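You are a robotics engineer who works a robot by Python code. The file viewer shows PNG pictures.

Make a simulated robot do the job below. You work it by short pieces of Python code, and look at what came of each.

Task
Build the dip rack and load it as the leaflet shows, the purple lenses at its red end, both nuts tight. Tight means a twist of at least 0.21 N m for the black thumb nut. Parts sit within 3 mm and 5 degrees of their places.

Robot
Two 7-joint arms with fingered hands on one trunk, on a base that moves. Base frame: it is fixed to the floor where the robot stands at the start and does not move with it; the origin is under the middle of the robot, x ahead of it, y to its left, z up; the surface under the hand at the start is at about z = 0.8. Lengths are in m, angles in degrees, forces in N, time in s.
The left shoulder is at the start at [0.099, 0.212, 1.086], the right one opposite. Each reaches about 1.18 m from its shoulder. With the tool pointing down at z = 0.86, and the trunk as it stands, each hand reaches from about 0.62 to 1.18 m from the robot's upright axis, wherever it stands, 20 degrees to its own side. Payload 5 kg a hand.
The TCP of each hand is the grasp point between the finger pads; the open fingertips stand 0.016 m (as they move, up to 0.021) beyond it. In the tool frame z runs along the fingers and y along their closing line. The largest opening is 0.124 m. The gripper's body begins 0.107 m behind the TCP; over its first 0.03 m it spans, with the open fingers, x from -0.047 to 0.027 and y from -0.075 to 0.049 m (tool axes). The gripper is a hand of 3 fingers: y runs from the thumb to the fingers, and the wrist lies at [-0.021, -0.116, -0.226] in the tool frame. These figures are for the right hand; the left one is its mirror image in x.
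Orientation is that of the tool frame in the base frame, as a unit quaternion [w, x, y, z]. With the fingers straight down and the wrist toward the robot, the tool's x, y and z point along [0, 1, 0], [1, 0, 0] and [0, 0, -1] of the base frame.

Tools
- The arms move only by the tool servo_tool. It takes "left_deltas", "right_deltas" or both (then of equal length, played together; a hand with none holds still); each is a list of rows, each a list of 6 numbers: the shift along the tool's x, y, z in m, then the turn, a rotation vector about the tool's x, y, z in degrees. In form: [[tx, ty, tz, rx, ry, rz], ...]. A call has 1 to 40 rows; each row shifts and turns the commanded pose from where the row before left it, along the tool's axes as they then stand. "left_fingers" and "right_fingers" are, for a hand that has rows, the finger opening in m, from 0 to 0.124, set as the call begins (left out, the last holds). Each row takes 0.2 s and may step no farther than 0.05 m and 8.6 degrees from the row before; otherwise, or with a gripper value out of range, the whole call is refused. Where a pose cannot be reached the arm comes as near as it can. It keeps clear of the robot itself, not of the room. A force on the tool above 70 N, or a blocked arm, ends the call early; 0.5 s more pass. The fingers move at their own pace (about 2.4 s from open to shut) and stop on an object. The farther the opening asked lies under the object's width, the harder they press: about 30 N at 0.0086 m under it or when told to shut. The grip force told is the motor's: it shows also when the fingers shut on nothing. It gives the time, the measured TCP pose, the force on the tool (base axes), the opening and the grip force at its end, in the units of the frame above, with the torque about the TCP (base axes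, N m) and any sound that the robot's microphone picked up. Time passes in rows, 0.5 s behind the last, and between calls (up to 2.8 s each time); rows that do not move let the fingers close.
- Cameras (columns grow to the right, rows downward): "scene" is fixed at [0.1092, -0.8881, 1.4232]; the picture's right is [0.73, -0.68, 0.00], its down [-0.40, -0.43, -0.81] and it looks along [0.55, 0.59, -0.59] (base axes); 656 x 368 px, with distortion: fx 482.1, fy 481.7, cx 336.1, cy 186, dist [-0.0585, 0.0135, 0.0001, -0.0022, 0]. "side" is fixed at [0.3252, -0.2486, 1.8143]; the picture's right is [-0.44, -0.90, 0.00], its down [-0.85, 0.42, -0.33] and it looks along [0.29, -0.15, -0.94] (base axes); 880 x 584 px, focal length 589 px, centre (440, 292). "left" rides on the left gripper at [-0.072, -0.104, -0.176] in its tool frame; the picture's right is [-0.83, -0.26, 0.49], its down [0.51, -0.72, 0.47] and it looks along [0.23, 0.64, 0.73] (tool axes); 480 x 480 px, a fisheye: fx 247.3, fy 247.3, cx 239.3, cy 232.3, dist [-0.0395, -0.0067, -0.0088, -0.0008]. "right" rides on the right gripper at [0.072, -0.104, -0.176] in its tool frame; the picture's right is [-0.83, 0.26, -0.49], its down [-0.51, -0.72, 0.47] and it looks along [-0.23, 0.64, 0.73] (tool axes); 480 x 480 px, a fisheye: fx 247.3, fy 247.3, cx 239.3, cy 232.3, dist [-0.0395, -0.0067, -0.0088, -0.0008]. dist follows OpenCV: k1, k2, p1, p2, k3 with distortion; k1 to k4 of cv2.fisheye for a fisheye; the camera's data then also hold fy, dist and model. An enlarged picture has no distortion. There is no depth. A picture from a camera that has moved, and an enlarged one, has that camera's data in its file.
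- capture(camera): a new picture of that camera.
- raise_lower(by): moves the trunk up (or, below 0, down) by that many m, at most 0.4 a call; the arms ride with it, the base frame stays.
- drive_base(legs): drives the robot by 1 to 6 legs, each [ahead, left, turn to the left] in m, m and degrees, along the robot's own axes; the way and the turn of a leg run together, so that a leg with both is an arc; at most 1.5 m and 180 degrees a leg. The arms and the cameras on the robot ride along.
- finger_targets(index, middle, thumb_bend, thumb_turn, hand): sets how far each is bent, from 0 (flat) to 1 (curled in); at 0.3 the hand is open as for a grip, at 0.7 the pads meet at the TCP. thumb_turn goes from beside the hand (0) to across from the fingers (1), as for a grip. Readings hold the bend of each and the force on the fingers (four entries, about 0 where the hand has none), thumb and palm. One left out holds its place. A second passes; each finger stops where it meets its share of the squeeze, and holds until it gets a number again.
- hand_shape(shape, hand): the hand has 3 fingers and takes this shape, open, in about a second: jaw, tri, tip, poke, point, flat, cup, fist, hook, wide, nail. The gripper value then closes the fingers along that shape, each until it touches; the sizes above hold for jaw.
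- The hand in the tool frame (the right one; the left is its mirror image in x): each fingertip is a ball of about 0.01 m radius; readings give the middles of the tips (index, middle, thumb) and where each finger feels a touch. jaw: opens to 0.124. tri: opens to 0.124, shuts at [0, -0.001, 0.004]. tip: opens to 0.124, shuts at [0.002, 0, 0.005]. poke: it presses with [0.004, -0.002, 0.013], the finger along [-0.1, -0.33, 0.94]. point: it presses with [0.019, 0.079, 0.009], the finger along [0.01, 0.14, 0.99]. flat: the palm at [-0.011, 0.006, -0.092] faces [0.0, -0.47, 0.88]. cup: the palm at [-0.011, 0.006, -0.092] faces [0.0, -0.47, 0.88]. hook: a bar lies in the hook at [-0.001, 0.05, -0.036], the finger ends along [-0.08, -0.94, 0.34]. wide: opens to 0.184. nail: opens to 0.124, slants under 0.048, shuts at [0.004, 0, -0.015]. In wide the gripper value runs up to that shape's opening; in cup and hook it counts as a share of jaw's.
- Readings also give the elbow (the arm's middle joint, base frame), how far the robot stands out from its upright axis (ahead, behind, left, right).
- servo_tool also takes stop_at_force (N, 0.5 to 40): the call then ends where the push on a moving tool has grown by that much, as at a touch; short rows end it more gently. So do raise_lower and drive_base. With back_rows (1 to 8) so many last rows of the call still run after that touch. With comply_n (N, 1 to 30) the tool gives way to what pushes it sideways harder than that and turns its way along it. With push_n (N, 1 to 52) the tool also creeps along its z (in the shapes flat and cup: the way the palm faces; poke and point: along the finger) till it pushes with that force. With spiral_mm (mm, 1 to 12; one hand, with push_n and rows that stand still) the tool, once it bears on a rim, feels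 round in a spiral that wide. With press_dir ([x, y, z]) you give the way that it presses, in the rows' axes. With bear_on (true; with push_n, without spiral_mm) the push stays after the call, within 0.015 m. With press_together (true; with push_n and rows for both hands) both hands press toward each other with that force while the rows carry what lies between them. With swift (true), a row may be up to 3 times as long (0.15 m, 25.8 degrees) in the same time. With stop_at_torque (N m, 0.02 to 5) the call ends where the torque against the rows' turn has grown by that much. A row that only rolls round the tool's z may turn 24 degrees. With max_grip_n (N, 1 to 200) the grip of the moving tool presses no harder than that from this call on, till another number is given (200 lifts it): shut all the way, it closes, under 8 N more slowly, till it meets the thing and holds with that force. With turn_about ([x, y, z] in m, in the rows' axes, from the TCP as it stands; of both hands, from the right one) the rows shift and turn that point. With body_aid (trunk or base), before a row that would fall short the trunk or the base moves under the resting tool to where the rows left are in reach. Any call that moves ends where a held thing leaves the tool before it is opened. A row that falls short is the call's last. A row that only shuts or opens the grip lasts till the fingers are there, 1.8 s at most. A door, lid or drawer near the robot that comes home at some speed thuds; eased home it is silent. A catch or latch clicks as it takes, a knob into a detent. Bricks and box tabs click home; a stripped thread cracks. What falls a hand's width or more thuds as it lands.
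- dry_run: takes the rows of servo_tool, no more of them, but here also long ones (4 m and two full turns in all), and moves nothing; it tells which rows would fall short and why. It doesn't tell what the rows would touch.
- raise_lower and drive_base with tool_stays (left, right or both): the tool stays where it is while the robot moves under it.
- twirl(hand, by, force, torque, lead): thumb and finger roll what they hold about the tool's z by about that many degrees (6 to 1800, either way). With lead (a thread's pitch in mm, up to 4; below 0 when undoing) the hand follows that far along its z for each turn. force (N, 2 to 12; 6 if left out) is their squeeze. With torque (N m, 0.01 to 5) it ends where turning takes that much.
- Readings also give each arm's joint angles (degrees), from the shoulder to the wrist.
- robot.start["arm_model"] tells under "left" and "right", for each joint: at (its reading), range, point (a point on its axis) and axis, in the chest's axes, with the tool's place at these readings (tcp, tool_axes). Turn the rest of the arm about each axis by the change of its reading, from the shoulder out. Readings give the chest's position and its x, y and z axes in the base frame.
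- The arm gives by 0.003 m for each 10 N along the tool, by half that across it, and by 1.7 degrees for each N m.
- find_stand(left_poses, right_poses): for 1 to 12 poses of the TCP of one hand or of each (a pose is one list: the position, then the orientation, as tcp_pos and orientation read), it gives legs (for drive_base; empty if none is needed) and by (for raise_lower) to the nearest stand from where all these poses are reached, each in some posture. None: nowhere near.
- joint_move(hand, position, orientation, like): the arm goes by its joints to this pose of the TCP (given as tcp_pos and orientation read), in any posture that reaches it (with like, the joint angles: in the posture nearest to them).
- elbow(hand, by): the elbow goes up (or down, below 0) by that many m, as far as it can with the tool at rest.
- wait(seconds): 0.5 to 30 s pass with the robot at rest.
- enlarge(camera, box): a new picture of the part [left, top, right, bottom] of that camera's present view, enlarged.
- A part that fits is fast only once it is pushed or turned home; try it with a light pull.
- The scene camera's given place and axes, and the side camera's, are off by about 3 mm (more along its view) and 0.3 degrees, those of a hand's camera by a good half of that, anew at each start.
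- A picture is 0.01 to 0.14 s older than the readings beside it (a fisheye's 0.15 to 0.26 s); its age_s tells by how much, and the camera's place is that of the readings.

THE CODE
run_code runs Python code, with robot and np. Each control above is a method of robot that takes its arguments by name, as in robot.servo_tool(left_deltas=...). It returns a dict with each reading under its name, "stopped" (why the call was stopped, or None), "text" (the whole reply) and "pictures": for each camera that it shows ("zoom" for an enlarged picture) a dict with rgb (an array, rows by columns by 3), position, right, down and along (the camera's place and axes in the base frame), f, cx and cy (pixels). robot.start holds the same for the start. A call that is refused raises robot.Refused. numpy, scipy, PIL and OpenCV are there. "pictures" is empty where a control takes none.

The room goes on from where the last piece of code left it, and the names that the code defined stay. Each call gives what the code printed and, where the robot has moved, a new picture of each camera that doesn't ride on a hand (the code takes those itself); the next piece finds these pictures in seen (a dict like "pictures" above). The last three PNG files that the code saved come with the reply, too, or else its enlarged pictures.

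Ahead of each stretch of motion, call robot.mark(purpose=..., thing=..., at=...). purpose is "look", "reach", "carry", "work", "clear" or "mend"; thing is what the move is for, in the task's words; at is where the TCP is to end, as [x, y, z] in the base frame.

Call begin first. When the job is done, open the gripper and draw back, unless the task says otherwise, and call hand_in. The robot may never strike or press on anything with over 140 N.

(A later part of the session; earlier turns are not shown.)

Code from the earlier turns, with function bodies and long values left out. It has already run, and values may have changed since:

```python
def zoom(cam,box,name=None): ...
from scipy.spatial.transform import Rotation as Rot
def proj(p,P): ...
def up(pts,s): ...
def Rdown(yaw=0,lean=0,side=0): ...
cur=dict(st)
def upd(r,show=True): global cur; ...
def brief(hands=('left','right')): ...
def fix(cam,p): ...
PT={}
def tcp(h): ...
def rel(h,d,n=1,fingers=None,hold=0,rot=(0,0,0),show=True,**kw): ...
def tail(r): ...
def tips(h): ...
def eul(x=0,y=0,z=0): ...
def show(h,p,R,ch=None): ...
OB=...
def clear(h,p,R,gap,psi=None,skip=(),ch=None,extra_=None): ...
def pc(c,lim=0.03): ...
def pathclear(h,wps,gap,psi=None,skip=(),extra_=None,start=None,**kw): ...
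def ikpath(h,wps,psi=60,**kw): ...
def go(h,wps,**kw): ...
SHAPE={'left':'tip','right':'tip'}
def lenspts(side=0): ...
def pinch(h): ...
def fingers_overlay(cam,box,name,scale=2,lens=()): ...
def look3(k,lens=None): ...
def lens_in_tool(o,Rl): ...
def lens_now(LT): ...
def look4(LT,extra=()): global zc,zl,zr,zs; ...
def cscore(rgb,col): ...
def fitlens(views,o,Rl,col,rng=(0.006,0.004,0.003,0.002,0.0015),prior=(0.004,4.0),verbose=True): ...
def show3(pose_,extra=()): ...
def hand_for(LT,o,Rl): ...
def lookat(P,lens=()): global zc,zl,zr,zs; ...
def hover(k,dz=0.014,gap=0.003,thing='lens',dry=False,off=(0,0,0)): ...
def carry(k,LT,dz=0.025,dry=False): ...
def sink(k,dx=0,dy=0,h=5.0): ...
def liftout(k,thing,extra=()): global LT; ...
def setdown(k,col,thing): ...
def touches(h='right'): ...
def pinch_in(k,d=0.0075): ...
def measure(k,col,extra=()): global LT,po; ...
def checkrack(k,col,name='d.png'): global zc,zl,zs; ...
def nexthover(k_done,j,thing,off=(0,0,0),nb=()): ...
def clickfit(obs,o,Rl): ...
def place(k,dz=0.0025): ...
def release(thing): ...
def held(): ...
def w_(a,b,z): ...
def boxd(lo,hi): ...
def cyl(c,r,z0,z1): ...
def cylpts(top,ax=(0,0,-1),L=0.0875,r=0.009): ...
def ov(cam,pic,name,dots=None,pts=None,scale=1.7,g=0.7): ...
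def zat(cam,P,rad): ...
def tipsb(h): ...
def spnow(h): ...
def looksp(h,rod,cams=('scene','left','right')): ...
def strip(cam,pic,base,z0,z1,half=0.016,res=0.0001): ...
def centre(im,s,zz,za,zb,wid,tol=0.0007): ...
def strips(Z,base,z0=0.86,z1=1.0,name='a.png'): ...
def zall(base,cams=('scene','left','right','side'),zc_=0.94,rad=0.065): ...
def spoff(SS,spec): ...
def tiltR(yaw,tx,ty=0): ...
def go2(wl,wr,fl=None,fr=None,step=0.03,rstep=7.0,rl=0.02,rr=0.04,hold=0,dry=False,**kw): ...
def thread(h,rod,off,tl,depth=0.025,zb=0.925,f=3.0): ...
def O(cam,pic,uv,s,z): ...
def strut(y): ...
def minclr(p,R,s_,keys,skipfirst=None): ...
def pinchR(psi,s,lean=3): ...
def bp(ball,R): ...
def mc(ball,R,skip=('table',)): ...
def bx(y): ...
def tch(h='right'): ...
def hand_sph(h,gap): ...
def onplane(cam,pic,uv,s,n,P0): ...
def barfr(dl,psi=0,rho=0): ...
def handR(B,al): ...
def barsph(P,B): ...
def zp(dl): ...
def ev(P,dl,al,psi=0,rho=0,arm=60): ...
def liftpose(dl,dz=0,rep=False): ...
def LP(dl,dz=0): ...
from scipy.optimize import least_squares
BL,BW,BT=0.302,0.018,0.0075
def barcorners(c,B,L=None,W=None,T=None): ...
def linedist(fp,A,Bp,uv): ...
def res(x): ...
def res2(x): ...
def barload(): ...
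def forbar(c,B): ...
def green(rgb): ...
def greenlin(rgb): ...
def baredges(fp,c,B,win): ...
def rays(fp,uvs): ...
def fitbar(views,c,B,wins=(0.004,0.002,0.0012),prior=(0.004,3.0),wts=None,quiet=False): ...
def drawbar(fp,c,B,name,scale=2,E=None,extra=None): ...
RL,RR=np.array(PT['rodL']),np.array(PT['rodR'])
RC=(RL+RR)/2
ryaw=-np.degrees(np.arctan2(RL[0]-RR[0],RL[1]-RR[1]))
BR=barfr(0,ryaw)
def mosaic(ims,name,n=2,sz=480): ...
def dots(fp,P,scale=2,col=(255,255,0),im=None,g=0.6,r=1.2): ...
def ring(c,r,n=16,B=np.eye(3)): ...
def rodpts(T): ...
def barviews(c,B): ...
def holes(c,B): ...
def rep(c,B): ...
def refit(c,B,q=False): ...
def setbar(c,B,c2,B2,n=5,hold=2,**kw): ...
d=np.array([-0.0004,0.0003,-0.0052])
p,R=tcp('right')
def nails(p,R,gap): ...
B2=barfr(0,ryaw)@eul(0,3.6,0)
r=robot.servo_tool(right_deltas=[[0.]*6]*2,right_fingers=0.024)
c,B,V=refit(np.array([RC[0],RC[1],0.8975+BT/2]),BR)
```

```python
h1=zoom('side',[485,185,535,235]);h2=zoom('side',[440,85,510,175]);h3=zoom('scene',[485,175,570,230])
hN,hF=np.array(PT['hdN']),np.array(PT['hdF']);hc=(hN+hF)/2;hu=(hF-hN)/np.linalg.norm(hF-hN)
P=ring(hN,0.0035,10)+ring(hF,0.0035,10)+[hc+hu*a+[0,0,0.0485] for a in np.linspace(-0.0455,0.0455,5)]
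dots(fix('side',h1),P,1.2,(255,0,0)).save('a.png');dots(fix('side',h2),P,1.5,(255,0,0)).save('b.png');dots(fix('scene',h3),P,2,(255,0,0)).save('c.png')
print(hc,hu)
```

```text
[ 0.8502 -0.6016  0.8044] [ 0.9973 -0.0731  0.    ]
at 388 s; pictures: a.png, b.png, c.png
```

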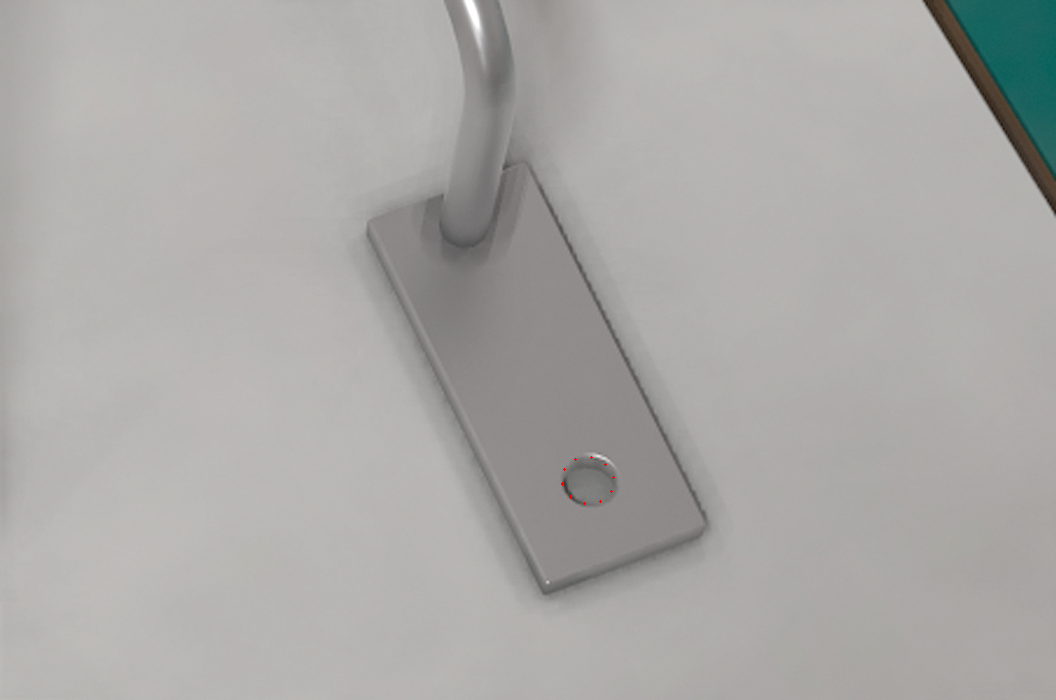

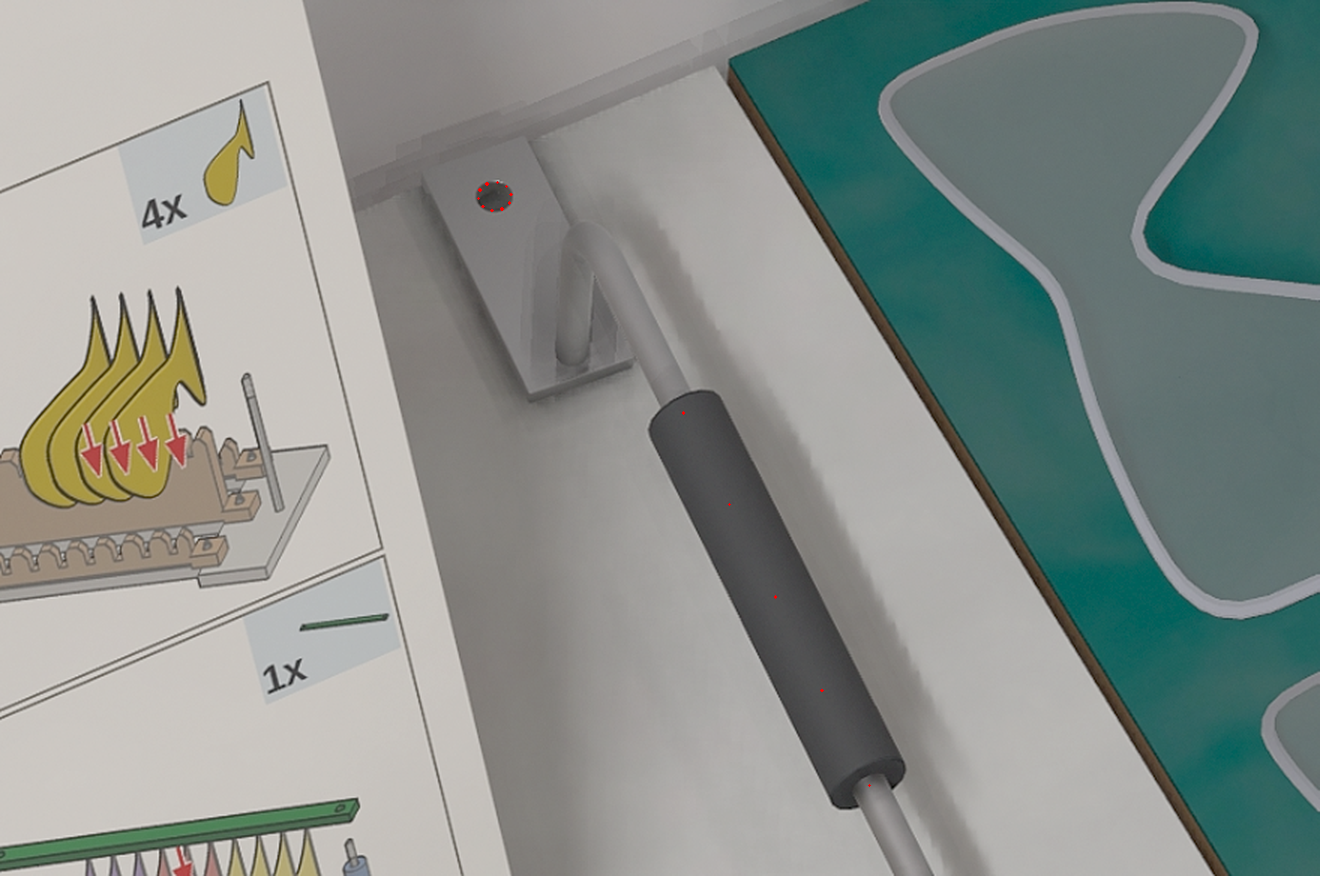

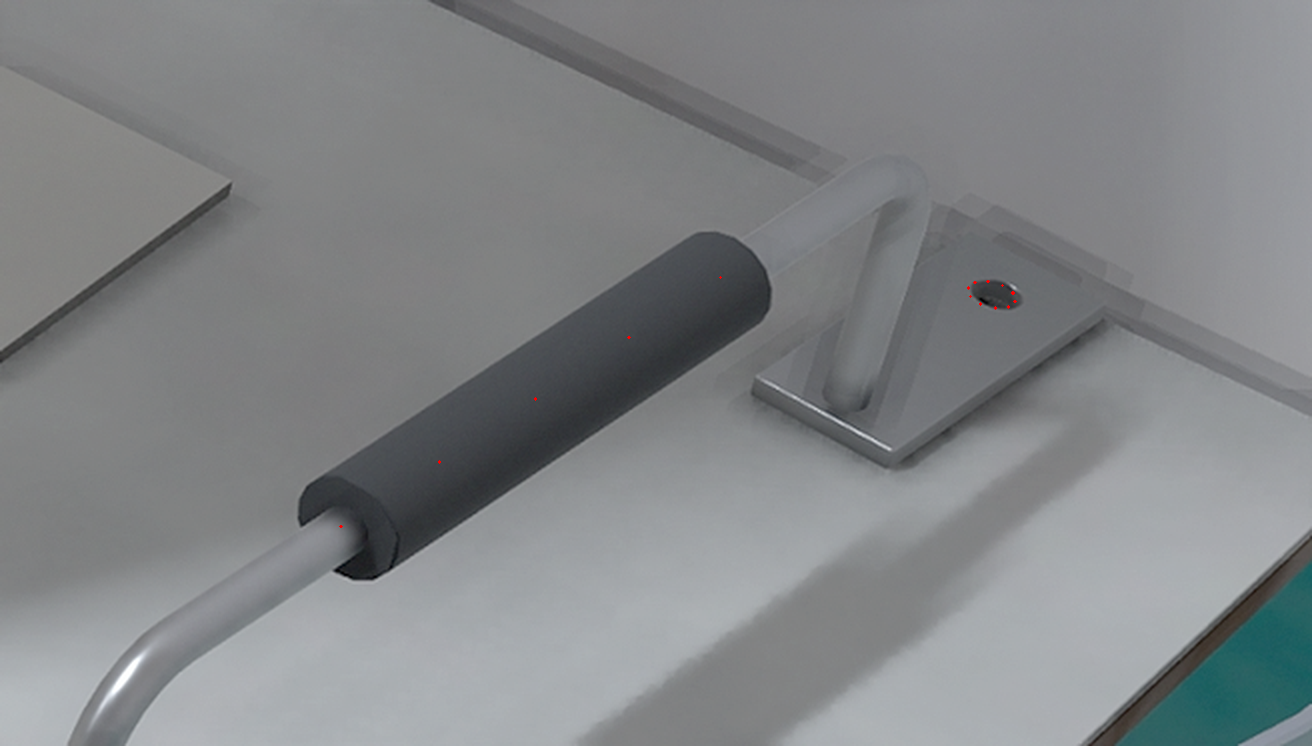

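```python
for uv in [(368,222),(524,163),(706,523),(547,586),(590,479)]:
    q=O('side',h1,uv,1.2,0.8044)-hc;print(round(q@hu,4),round(q@np.cross([0,0,1],hu),4))
OB['bar']=boxd(np.array([0.564,-0.336,0.8975]),np.array([0.582,-0.034,0.905])) if True else None
SHAPE['right']='jaw'
JM=np.array([-0.002,0,0.0035])
yawH=np.degrees(np.arctan2(hu[1],hu[0]))+90
GH=hc+[0,0,0.0485];RH=Rdown(yawH,0);pH=GH-RH@JM
print(yawH,pH,pc(clear('right',pH,RH,0.04,60,skip=('handle',)),0.05));show('right',pH,RH)
RK=Rdown(ryaw,0);pK=np.array([RC[0],RC[1],0.905+0.0525])-RK@JM
show('right',pK,RK);show('right',pK+[0,0,0.03],RK)
```

```text
-0.0925 0.0117
-0.0923 -0.0118
-0.1516 -0.0122
-0.1521 0.0117
-0.1396 -0.0004
85.80582581925515 [ 0.8482 -0.6015  0.8564] table 41(index0.0), leaflet 45(index3.0)
right [ 0.848 -0.602  0.856]
   psi 0 [  84.   17.   10.   41.   37. -107.  -96.] m 8 elbow [ 0.44 -0.57  1.04]
   psi 15 [  84.   22.   -4.   41.   52. -103.  -92.] m 12 elbow [ 0.43 -0.6   1.04]
   psi 30 [ 85.  27. -18.  41.  67. -99. -89.] m 16 elbow [ 0.43 -0.63  1.06]
   psi 45 [ 87.  31. -34.  41.  81. -94. -88.] m 21 elbow [ 0.42 -0.66  1.08]
   psi 60 [ 91.  35. -50.  41.  95. -88. -88.] m 27 elbow [ 0.42 -0.68  1.1 ]
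   psi 75 [ 96.  37. -67.  41. 109. -83. -89.] m 32 elbow [ 0.42 -0.69  1.13]
   psi 90 [103.  39. -85.  41. 124. -78. -91.] m 37 elbow [ 0.43 -0.7   1.16]
   psi 105 [ 109.   38. -103.   41.  139.  -74.  -95.] m 25 elbow [ 0.43 -0.7   1.2 ]
   psi 120 [ 115.   36. -121.   41.  154.  -71. -100.] m 10 elbow [ 0.44 -0.69  1.23]
   psi 120 [ -65.  144.   59.   41.  154.  -71. -100.] m 1 elbow [ 0.44 -0.69  1.23]
right [ 0.573 -0.183  0.961]
   psi 0 [  46.  -11.  -26.  127.  -18. -115.   15.] m 0 elbow [ 0.23 -0.33  0.83]
   psi 45 [  70.   20.  -52.  127.   20. -114.   61.] m 1 elbow [ 0.38 -0.56  0.94]
   psi 60 [  82.   26.  -65.  127.   30. -108.   74.] m 7 elbow [ 0.42 -0.61  1.02]
   psi 75 [  96.   31.  -79.  127.   39. -100.   86.] m 15 elbow [ 0.45 -0.64  1.11]
   psi 90 [111.  31. -94. 127.  46. -91.  96.] m 17 elbow [ 0.47 -0.65  1.21]
   psi 105 [ 126.   29. -109.  127.   51.  -81.  106.] m 17 elbow [ 0.47 -0.63  1.32]
   psi 120 [ 139.   23. -123.  127.   55.  -70.  114.] m 17 elbow [ 0.46 -0.59  1.41]
   psi 135 [ 149.   15. -134.  127.   57.  -58.  123.] m 13 elbow [ 0.44 -0.53  1.49]
   psi 150 [ 158.    5. -143.  127.   57.  -47.  132.] m 4 elbow [ 0.41 -0.45  1.55]
right [ 0.573 -0.183  0.991]
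   psi 60 [  85.   26.  -63.  127.   33. -111.   75.] m 4 elbow [ 0.43 -0.61  1.04]
   psi 75 [  98.   30.  -77.  127.   42. -102.   86.] m 13 elbow [ 0.45 -0.64  1.13]
   psi 90 [113.  31. -92. 127.  49. -92.  96.] m 17 elbow [ 0.47 -0.65  1.23]
   psi 105 [ 128.   29. -107.  127.   54.  -81.  104.] m 17 elbow [ 0.47 -0.63  1.33]
   psi 120 [ 141.   24. -121.  127.   58.  -70.  112.] m 17 elbow [ 0.45 -0.59  1.43]
   psi 135 [ 152.   16. -132.  127.   61.  -58.  120.] m 15 elbow [ 0.43 -0.54  1.51]
   psi 150 [ 161.    7. -142.  127.   61.  -46.  129.] m 5 elbow [ 0.4  -0.46  1.57]
at 388 s; pictures: none, as the robot has not moved
```

```python
p,R=tcp('right')
w0=[(p+[0,-0.002,0.02],R),(p+[0.004,-0.03,0.055],pinchR(5,18,1))]
w=[([0.67,-0.46,0.99],Rdown(40,0,0)),([0.825,-0.61,0.965],Rdown(80,0)),(pH+[0,0,0.07],RH),(pH+[0,0,0.032],RH)]
pathclear('right',w,0.08,75,skip=('table',),start=w0[-1],round_=0.06);print(ikpath('right',w,75,start=w0[-1],round_=0.06))
SHAPE['right']='tip';pathclear('right',w0,0.024,75,skip=('table',));SHAPE['right']='jaw'
r=go('right',w0,round_=0.012,step=0.025,show=False)
robot.mark(purpose='reach',thing='handle',at=pH.round(4).tolist())
r=robot.hand_shape(shape='jaw',hand='right');upd(r,False)
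r=go('right',w,fingers=0.04,max_grip_n=25,step=0.04,round_=0.06,hold=2);tips('right')
R_=robot.capture(camera='right')['pictures']['right']
Hp=ring(hN,0.0037,8)+ring(hF,0.0037,8)+[hc+hu*a+[0,0,0.0485] for a in np.linspace(-0.0455,0.0455,5)]
dots(fix('right',R_),Hp,2,(255,0,0)).save('c.png')
```

```text
leaflet 7(middle1.0@37), rods 39(thumb0.0@9)
13.011746213828928
lenses -1(index0.0@0), bar 4(thumb0.0@0), tall 26(index0.0@0)
t 394.4 stopped: None | base [-0.0308, -0.2179, 0.3] chest [0.023, -0.2155, 1.2581] 26.3
right [0.8489, -0.6011, 0.8923] [0.002, 0.037, 0.999, 0.0] F [-0.2, 0.3, -0.4] M [-0.03, 0.04, 0.03] gap 0.0421 grip 0.0 jaw
    q [101.6, 39.8, -75.6, 43.6, 115.8, -81.7, -87.3] elbow [0.4202, -0.7085, 1.1598]
   >> ['left_mean force: [-0.41, 0.08, 0.05]', 'right_mean force: [-0.09, -0.15, -0.18]']
right tips tool [[0.0081, 0.0304, 0.0044], [-0.0162, 0.029, 0.0058], [0.0002, -0.0308, 0.0037]] 
   base [[0.8431, -0.5702, 0.8879], [0.8672, -0.5734, 0.8866], [0.8464, -0.6318, 0.8886]] forces [0.0, 0.0, 0.0, 0.0, 0.0, 0.0]
at 394 s; pictures: scene, side, c.png
```

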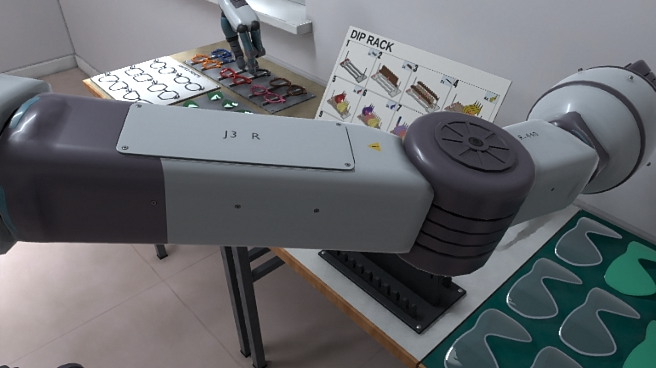

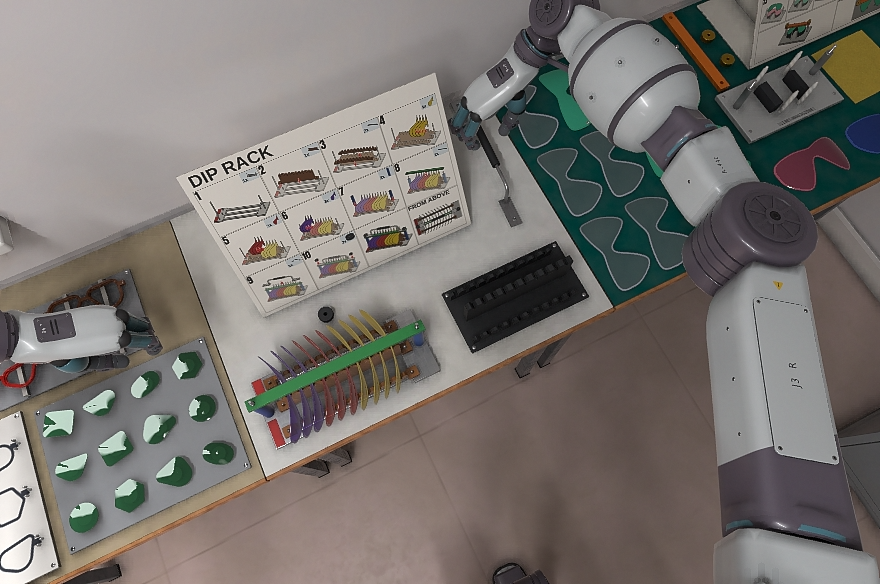

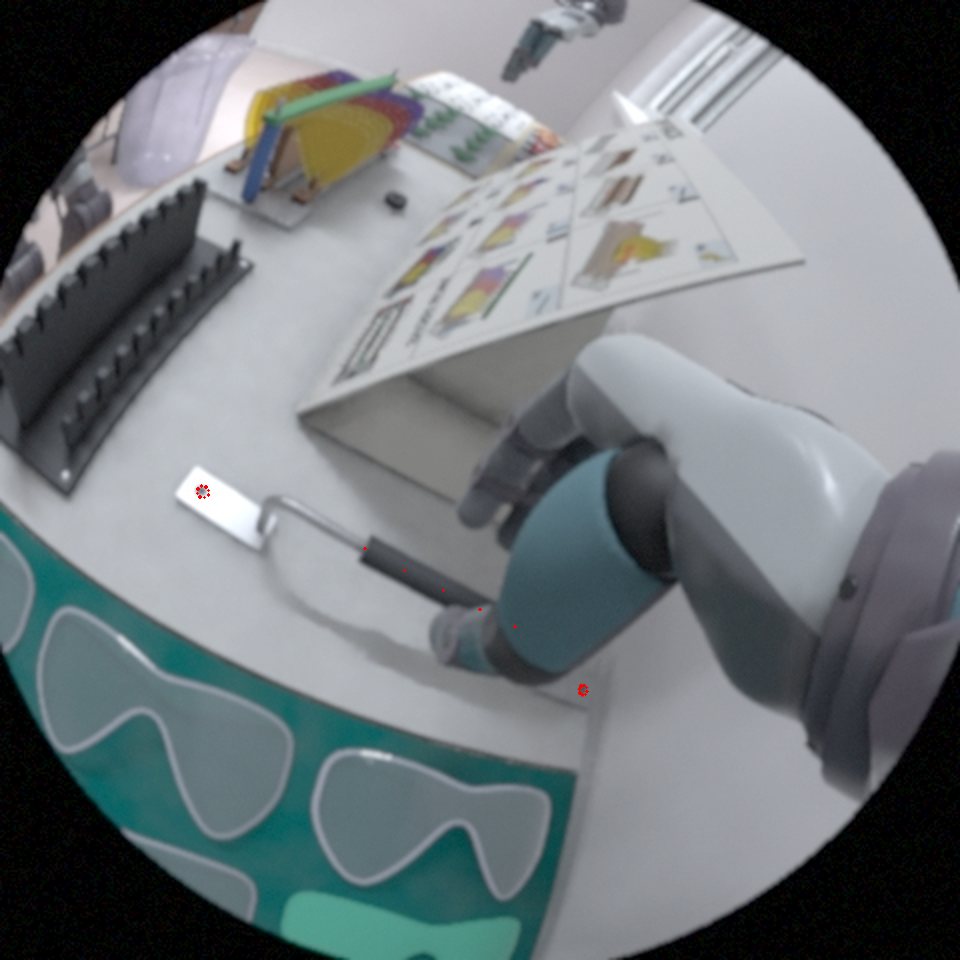

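```python
pH=GH-RH@np.array([-0.002,-0.0005,0.0038])
r=go('right',[(pH,RH)],n=5,hold=1);tips('right')
assert max(cur['right_finger forces'])<0.6
r=robot.servo_tool(right_deltas=[[0.]*6]*3,right_fingers=0.0,max_grip_n=20);upd(r,False);brief(['right']);tail(r);tips('right');tch()
R_=robot.capture(camera='right')['pictures']['right'];dots(fix('right',R_),Hp,2,(255,0,0)).save('c.png')
h1=zoom('side',[485,185,535,235]);dots(fix('side',h1),Hp,1.2,(255,0,0)).save('a.png')
```

```text
t 396.0 stopped: None | base [-0.0308, -0.2179, 0.3] chest [0.0215, -0.2164, 1.259] 26.3
right [0.8463, -0.6013, 0.8552] [0.0, 0.036, 0.999, 0.0] F [-0.3, 0.1, -0.6] M [-0.02, 0.02, -0.01] gap 0.0421 grip 0.0 jaw
    q [99.2, 38.4, -74.6, 41.2, 115.1, -80.8, -89.4] elbow [0.4212, -0.6977, 1.1409]
right tips tool [[0.0081, 0.0304, 0.0044], [-0.0162, 0.029, 0.0058], [0.0002, -0.0308, 0.0037]] 
   base [[0.8404, -0.5704, 0.8508], [0.8645, -0.5735, 0.8494], [0.8439, -0.632, 0.8515]] forces [0.0, 0.0, 0.0, 0.1, 0.0, 0.0]
t 398.3 stopped: None | base [-0.0308, -0.218, 0.3] chest [0.0219, -0.2163, 1.259] 26.3
right [0.8464, -0.6031, 0.8546] [0.0, 0.036, 0.999, 0.0] F [-0.8, 0.4, 0.2] M [-0.03, 0.0, 0.0] gap 0.0146 grip 19.7 jaw
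    q [99.1, 38.4, -74.6, 41.2, 115.1, -80.7, -89.4] elbow [0.4212, -0.6977, 1.1409]
   >> ['left_mean force: [-0.01, -0.01, 0.0]', 'right_mean force: [-0.02, 0.19, -0.12]', 'right_touch: [[0.0087, 0.0077, 0.0024], [-0.016, 0.0087, 0.0035], [-0.0001, -0.0087, 0.0027]]']
right tips tool [[0.0095, 0.0137, 0.0036], [-0.0155, 0.0158, 0.0035], [-0.0001, -0.0169, 0.0032]] 
   base [[0.8379, -0.5888, 0.851], [0.863, -0.5885, 0.8511], [0.8453, -0.62, 0.8514]] forces [10.9, 5.8, 0.0, 0.0, 16.4, 0.1]
touch 0 [0.0087, 0.0077, 0.0024] base [ 0.8383 -0.5948  0.8522] rel ball [ 0.0004 -0.006   0.0012]
touch 1 [-0.016, 0.0087, 0.0035] base [ 0.863  -0.5956  0.8511] rel ball [-0.     -0.0071  0.    ]
touch 2 [-0.0001, -0.0087, 0.0027] base [ 0.8459 -0.6118  0.8519] rel ball [0.0006 0.0082 0.0005]
at 398 s; pictures: scene, side, c.png, a.png
```

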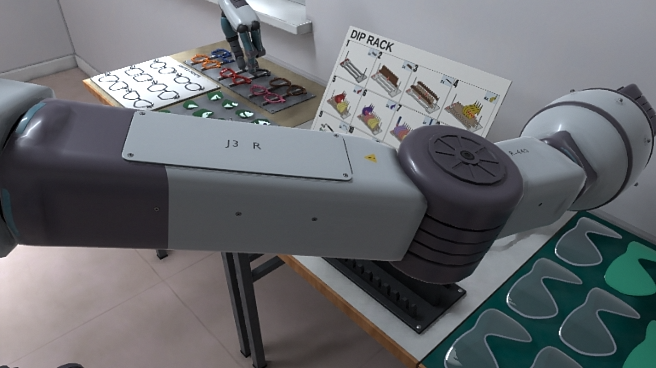

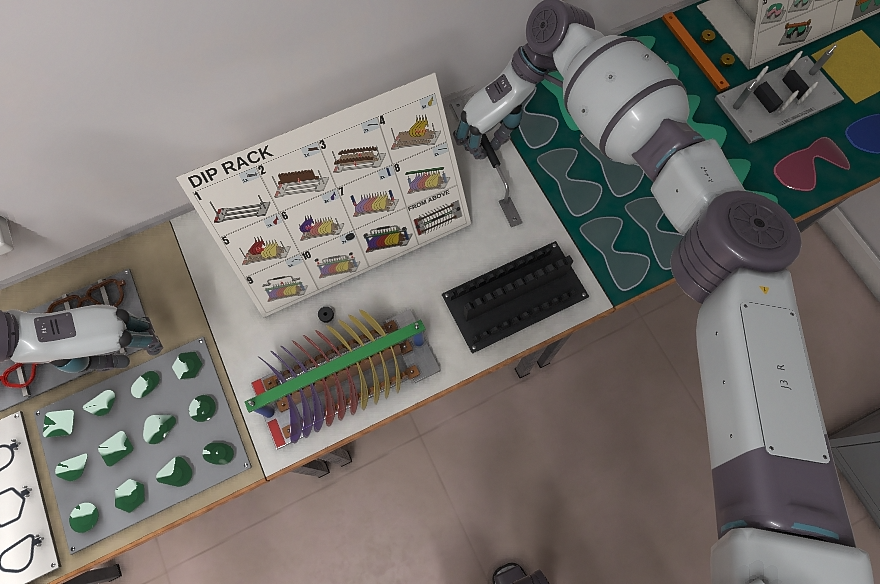

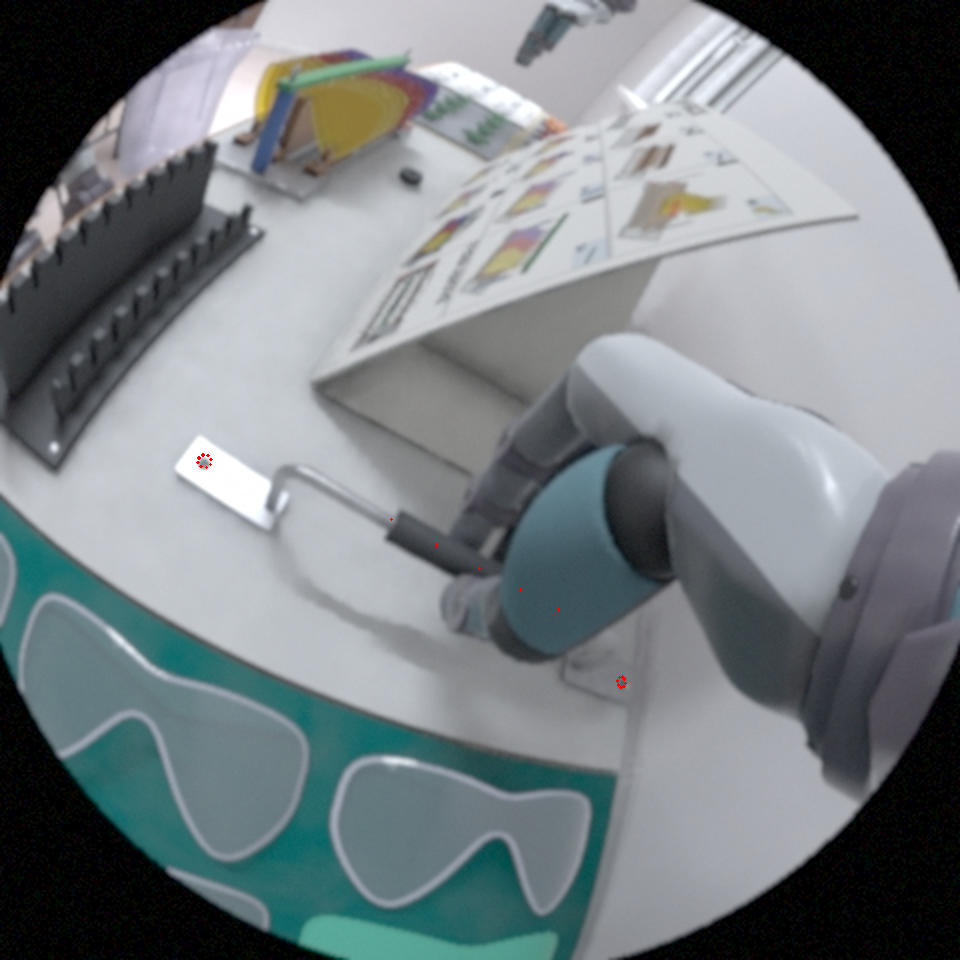

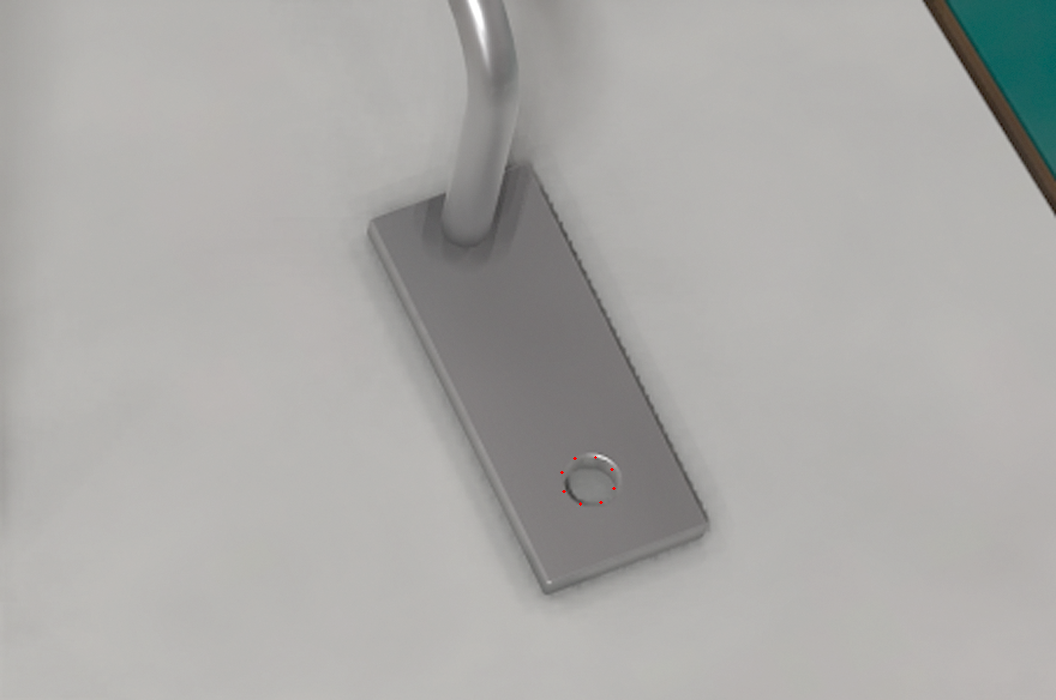

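```python
p,R=tcp('right')
# handle frame: origin between the holes at the feet's top, y towards the (future) left hole, z up
HB=np.stack([np.cross(-hu,[0,0,1.]),-hu,[0,0,1.]],1);HT_R=R.T@HB;HT_p=R.T@(hc+[-0.0015,-0.001,-0.001]-p)
FT=0.004
HM=np.array([[x,s*y,-0.002,0.004] for s in(-1,1) for x in(-0.009,0.009) for y in(0.096,0.11,0.125,0.14,0.149)]+[[0,s*0.097,z,0.004] for s in(-1,1) for z in(0.01,0.02,0.03,0.044)]+[[0,y,0.0485,0.008] for y in np.linspace(-0.09,0.09,13)])
def hload(): return np.c_[HT_p+HM[:,:3]@HT_R.T,HM[:,3]]
def forh(c,B): R2=B@HT_R.T;return (np.array(c)-R2@HT_p,R2)
y0=yawH
w=[forh(hc+[-0.006,-0.002,0.04],eul(0,0,y0)),forh([0.79,-0.605,0.915],eul(0,0,y0-8)),forh([0.665,-0.50,0.955],eul(0,0,38)),forh([0.585,-0.25,0.955],eul(0,0,3)),forh([RC[0],RC[1],0.945],BR),forh([RC[0],RC[1],0.9206+FT+0.006],BR)]
pathclear('right',w,0.016,80,skip=('table','handle','foot'),extra_=hload(),round_=0.05);print(ikpath('right',w,80,round_=0.05))
t=go('right',w,dry=True,round_=0.05)
```

```text
rods 5(load@56), wall 16(load@0), bar 20(load@56), lenses 24(load@56), spL 27(load@56), spR 27(load@56), holder 27(load@10), leaflet 32(middle2.0@8)
14.126284032312128
21 every row is in reach
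right fingertips at the last pose, as now bent (base frame): [[0.588, -0.173, 0.977], [0.589, -0.198, 0.977], [0.558, -0.182, 0.979]]
at 398 s; pictures: scene, side
```

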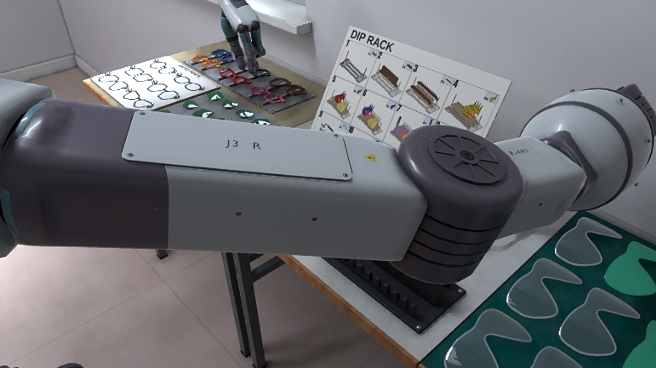

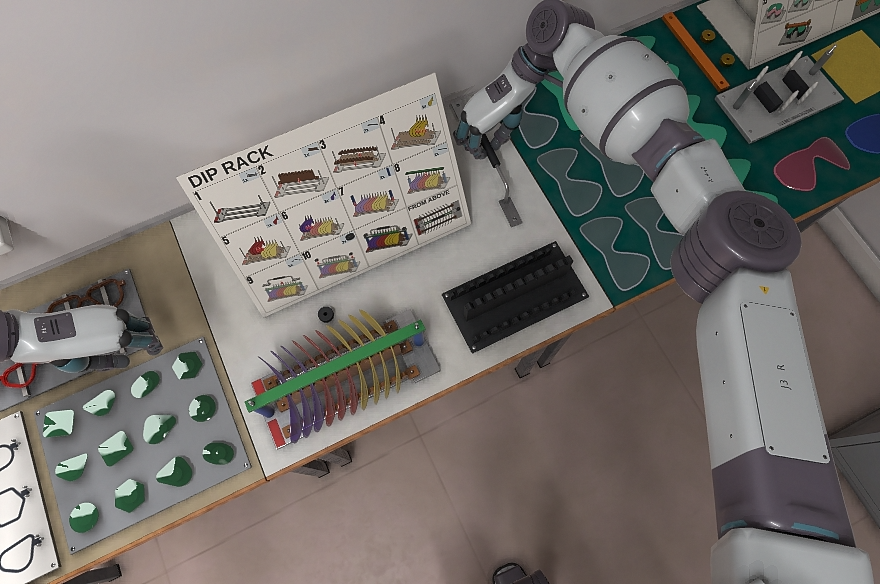

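```python
robot.mark(purpose='carry',thing='handle',at=forh([RC[0],RC[1],0.909],BR)[0].round(4).tolist())
w[-1]=forh([RC[0],RC[1],0.9206+FT+0.007],BR)
r=go('right',w,step=0.032,rstep=6,round_=0.05,hold=3);tips('right');tch()
def hpts(c,B):
    P=[]
    for s in(-1,1):
        P+=ring(c+B@[0,s*0.14,0],0.0037,10,B)+[c+B@[x,s*y,z] for x in(-0.012,0.012) for y in(0.092,0.152) for z in(0,-FT)]
    return P+[c+B@[0,y,0.0485] for y in(-0.0455,0.0455)]
def hviews(c,B):
    EL,ER=c+B@[0,0.132,-0.004],c+B@[0,-0.132,-0.004]
    return {k:fix(k[:-1],zat(k[:-1],EL if k[-1]=='L' else ER,0.035)) for k in('sideL','rightL','leftL','sideR','rightR','leftR','sceneL','sceneR')}
p,R=tcp('right');c,B=p+R@HT_p,R@HT_R;HV=hviews(c,B)
def showh(HV,c,B,keys,name,sz=640): mosaic([dots(HV[k],rodpts(RL)[:10]+rodpts(RR)[:10],im=dots(HV[k],hpts(c,B),col=(255,0,0),r=2),col=(0,255,255),r=2) for k in keys],name,2,sz)
showh(HV,c,B,['rightL','leftL','sideL','sceneL'],'a.png');showh(HV,c,B,['rightR','leftR','sideR','sceneR'],'b.png')
```

```text
t 403.8 stopped: None | base [-0.0308, -0.2179, 0.3] chest [0.0216, -0.2163, 1.2593] 26.2
right [0.5722, -0.1791, 0.9832] [-0.002, 0.707, 0.707, 0.0] F [0.8, 1.1, -2.7] M [-0.02, 0.03, 0.0] gap 0.0118 grip 20.1 jaw
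    q [106.6, 31.2, -86.1, 126.8, 45.8, -96.2, 91.7] elbow [0.4619, -0.6441, 1.1819]
   >> ['left_mean force: [-0.18, 0.12, -0.54]', 'right_mean force: [-0.09, 0.27, -1.75]', 'right_touch: [[0.0087, 0.0065, 0.0041], [-0.0149, 0.0072, 0.0038], [0.0012, -0.0092, 0.003]]']
right tips tool [[0.0095, 0.0137, 0.0036], [-0.0138, 0.0138, 0.0032], [0.0013, -0.0172, 0.0032]] 
   base [[0.5859, -0.1696, 0.9796], [0.586, -0.1929, 0.9799], [0.555, -0.1778, 0.9801]] forces [10.9, 5.8, 0.0, 0.1, 16.7, 0.0]
touch 0 [0.0087, 0.0065, 0.0041] base [ 0.5787 -0.1704  0.9791] rel ball [-0.0072 -0.0008 -0.0005]
touch 1 [-0.0149, 0.0072, 0.0038] base [ 0.5794 -0.194   0.9793] rel ball [-0.0066 -0.0011 -0.0006]
touch 2 [0.0012, -0.0092, 0.003] base [ 0.563  -0.1779  0.9802] rel ball [ 0.008  -0.0001  0.0002]
at 404 s; pictures: scene, side, a.png, b.png
```

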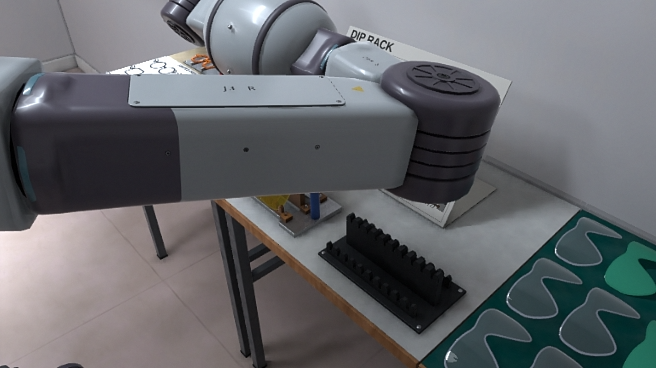

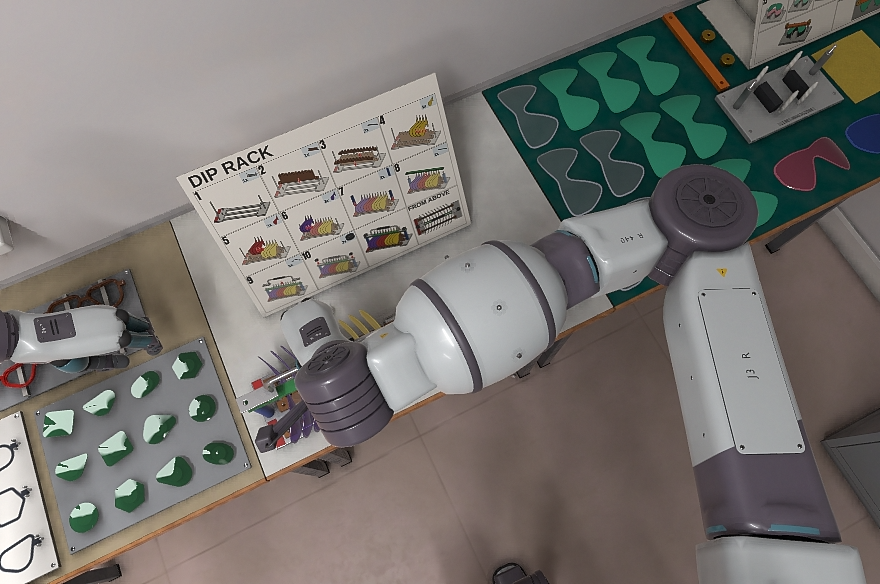

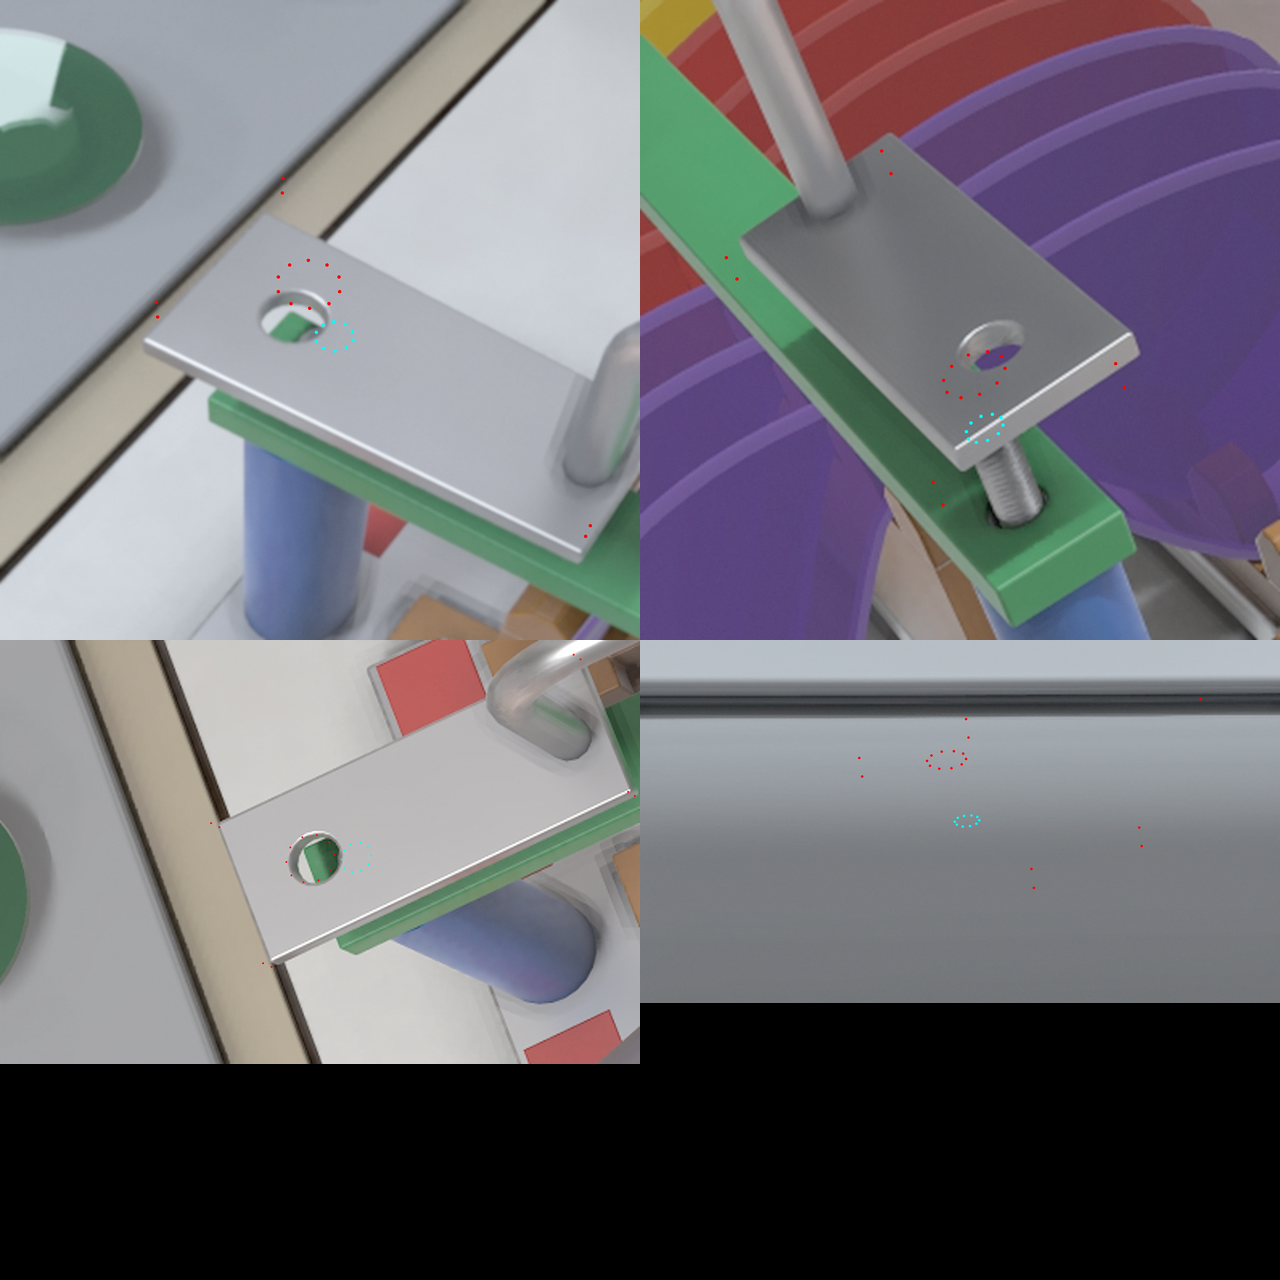

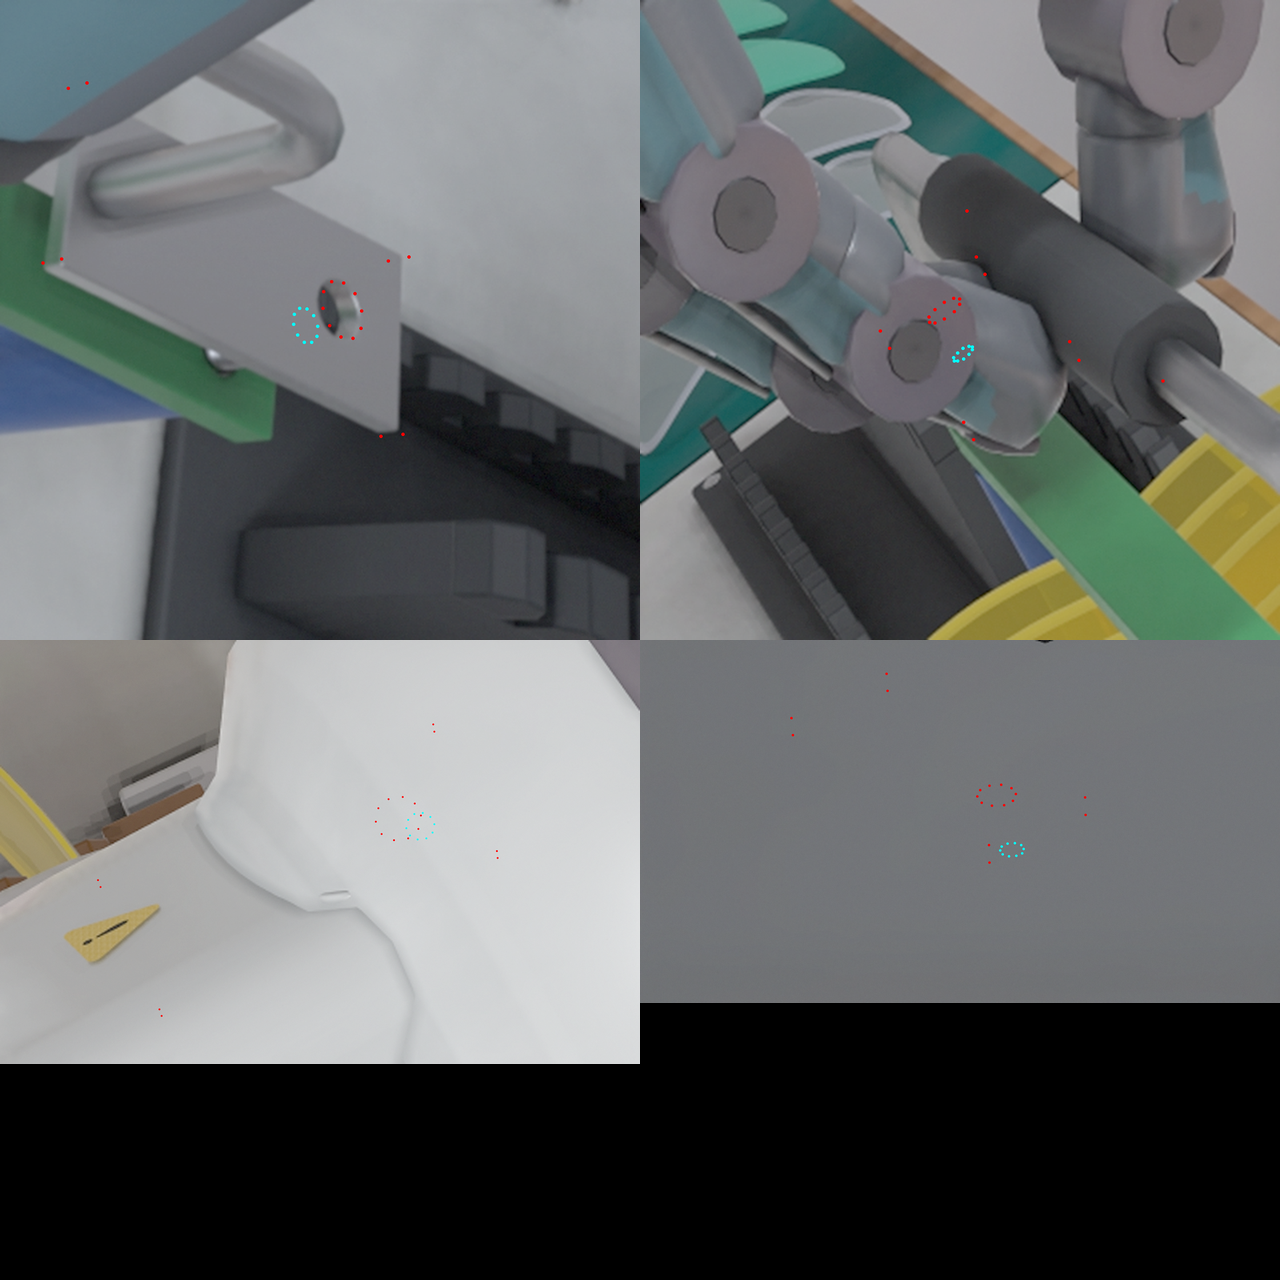

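```python
GC=np.array([0.573,-0.1853,0.8975+BT/2]);GB=barfr(0,-0.13)
def camoff(fp,x):
    Q=Rot.from_rotvec(x[3:6]).as_matrix();q=dict(fp);q['position']=np.array(fp['position'])+x[:3]
    for k in('right','down','along'): q[k]=Q@np.array(fp[k])
    return q
def calib(views,cen,ext=()):
    """camera offset that makes the seated green bar fit; views share one camera pose"""
    x=np.zeros(6);C=barcorners(GC,GB)
    for win in(0.003,0.0015,0.001):
        E=[(v,baredges(camoff(v,x),GC,GB,win)) for v in views];E=[(v,e) for v,e in E if e]
        E=[(v,e)+rays(v,[q[2] for q in e]) for v,e in E]
        def res(x):
            r=[];Q=Rot.from_rotvec(x[3:6]).as_matrix()
            for v,e,o,d in E:
                A=np.array([C[q[0]] for q in e]);Bq=np.array([C[q[1]] for q in e]);n=np.cross(d@Q.T,Bq-A);n/=np.linalg.norm(n,axis=1)[:,None]
                r.append(((A-o-x[:3])*n).sum(1)*1000*np.where([q[0][1]==q[1][1] for q in e],0.5,1.0))
            for v,P,uv in ext: r.append((proj(camoff(v,x),np.array(P))[0]-np.array(uv))*np.linalg.norm(np.array(P)-v['position'])/v['f']*1000*1.5)
            return np.concatenate(r+[x[:3]/0.0015*0.3,np.degrees(x[3:])/0.15*0.3])
        s=least_squares(res,x,loss='soft_l1',f_scale=0.15,x_scale=[1e-3]*6);x=s.x
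    print('cam off mm',(x[:3]*1000).round(1),np.degrees(x[3:]).round(2),[len(e[1]) for e in E],np.median(np.abs(s.fun)).round(2))
    return x
def fith(obs,c,B):
    def res(x):
        B2=B@Rot.from_rotvec(x[3:]).as_matrix();r=[]
        for v,P,uv in obs:
            W=c+x[:3]+B2@np.array(P);r.append((proj(v,W)[0]-np.array(uv))*np.linalg.norm(W-v['position'])/v['f']*1000)
        return np.concatenate(r+[np.degrees(x[3:])/5*0.3])
    s=least_squares(res,np.zeros(6),loss='soft_l1',f_scale=0.3,x_scale=[1e-3]*3+[1e-2]*3);c2=c+s.x[:3];B2=B@Rot.from_rotvec(s.x[3:]).as_matrix()
    print('res',s.fun.round(1));print('c',c2.round(4),'rot',np.degrees(Rot.from_matrix(B2).as_rotvec()).round(2))
    print('L off',((c2+B2@[0,0.14,-FT]-RL)*1000).round(1),'R off',((c2+B2@[0,-0.14,-FT]-RR)*1000).round(1));return c2,B2
k1=640/480;k2=640/880
gm=fix('right',zat('right',GC+[0,0.06,0],0.04));gl=fix('left',zat('left',GC+[0,0.06,0],0.03))
xr=calib([HV['rightL'],HV['rightR'],gm],GC);xl=calib([HV['leftL'],gl],GC)
vL,vR,lL,sL=camoff(HV['rightL'],xr),camoff(HV['rightR'],xr),camoff(HV['leftL'],xl),HV['sideL']
a_,b_=0.012,0.152
obs=[(vL,(a_,b_,0),up((266,213),k1)),(vL,(-a_,b_,0),up((144,342),k1)),(vL,(-a_,0.092,0),up((581,551),k1)),(vL,(0,0.14,0),up((295,316),k1)),
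     (lL,(a_,b_,0),up((953-640,449),k1)),(lL,(-a_,b_,0),up((1131-640,333),k1)),(lL,(a_,0.092,0),up((741-640,238),k1)),(lL,(-a_,0.092,0),up((890-640,133),k1)),(lL,(0,0.14,0),up((991-640,346),k1)),
     (sL,(a_,b_,0),up((220,826-640),k2)),(sL,(-a_,b_,0),up((272,960-640),k2)),(sL,(-a_,0.092,0),up((631,790-640),k2)),(sL,(0,0.14,0),up((315,858-640),k2)),
     (vR,(a_,-b_,0),up((402,255),k1)),(vR,(-a_,-b_,0),up((399,429),k1)),(vR,(-a_,-0.092,0),up((62,266),k1)),(vR,(0,-0.14,0),up((339,309),k1))]
c,B=fith(obs,c,B)
gp=list(barcorners(GC,GB).values())
mosaic([dots(v,gp,im=dots(v,hpts(c,B),col=(255,0,0),r=2),col=(0,255,255),r=2.5) for v in(vL,lL,vR,sL)],'a.png',2,640)
```

```text
cam off mm [0.2 0.5 3.4] [ 0.03 -0.03  0.14] [34, 34, 90] 0.03
cam off mm [0.5 2.1 0.7] [-0.17 -0.02 -0.01] [117, 136] 0.04
res [ 1.4 -1.   0.9 -1.1  1.2  0.   1.2 -0.4  0.1  0.6  0.5 -0.1 -0.3  0.2  0.3 -0.3  0.2  0.1 -0.5  2.3 -0.   3.2  0.7  1.8  0.4  2.6  0.2 -0.1  0.
  0.3 -0.2 -0.3 -0.1 -0.1  0.   0.   0.1]
c [ 0.572  -0.1818  0.9334] rot [0.28 0.39 0.94]
L off [-3.5  3.2  9.5] R off [1.4 3.  8.1]
at 404 s; pictures: a.png
```

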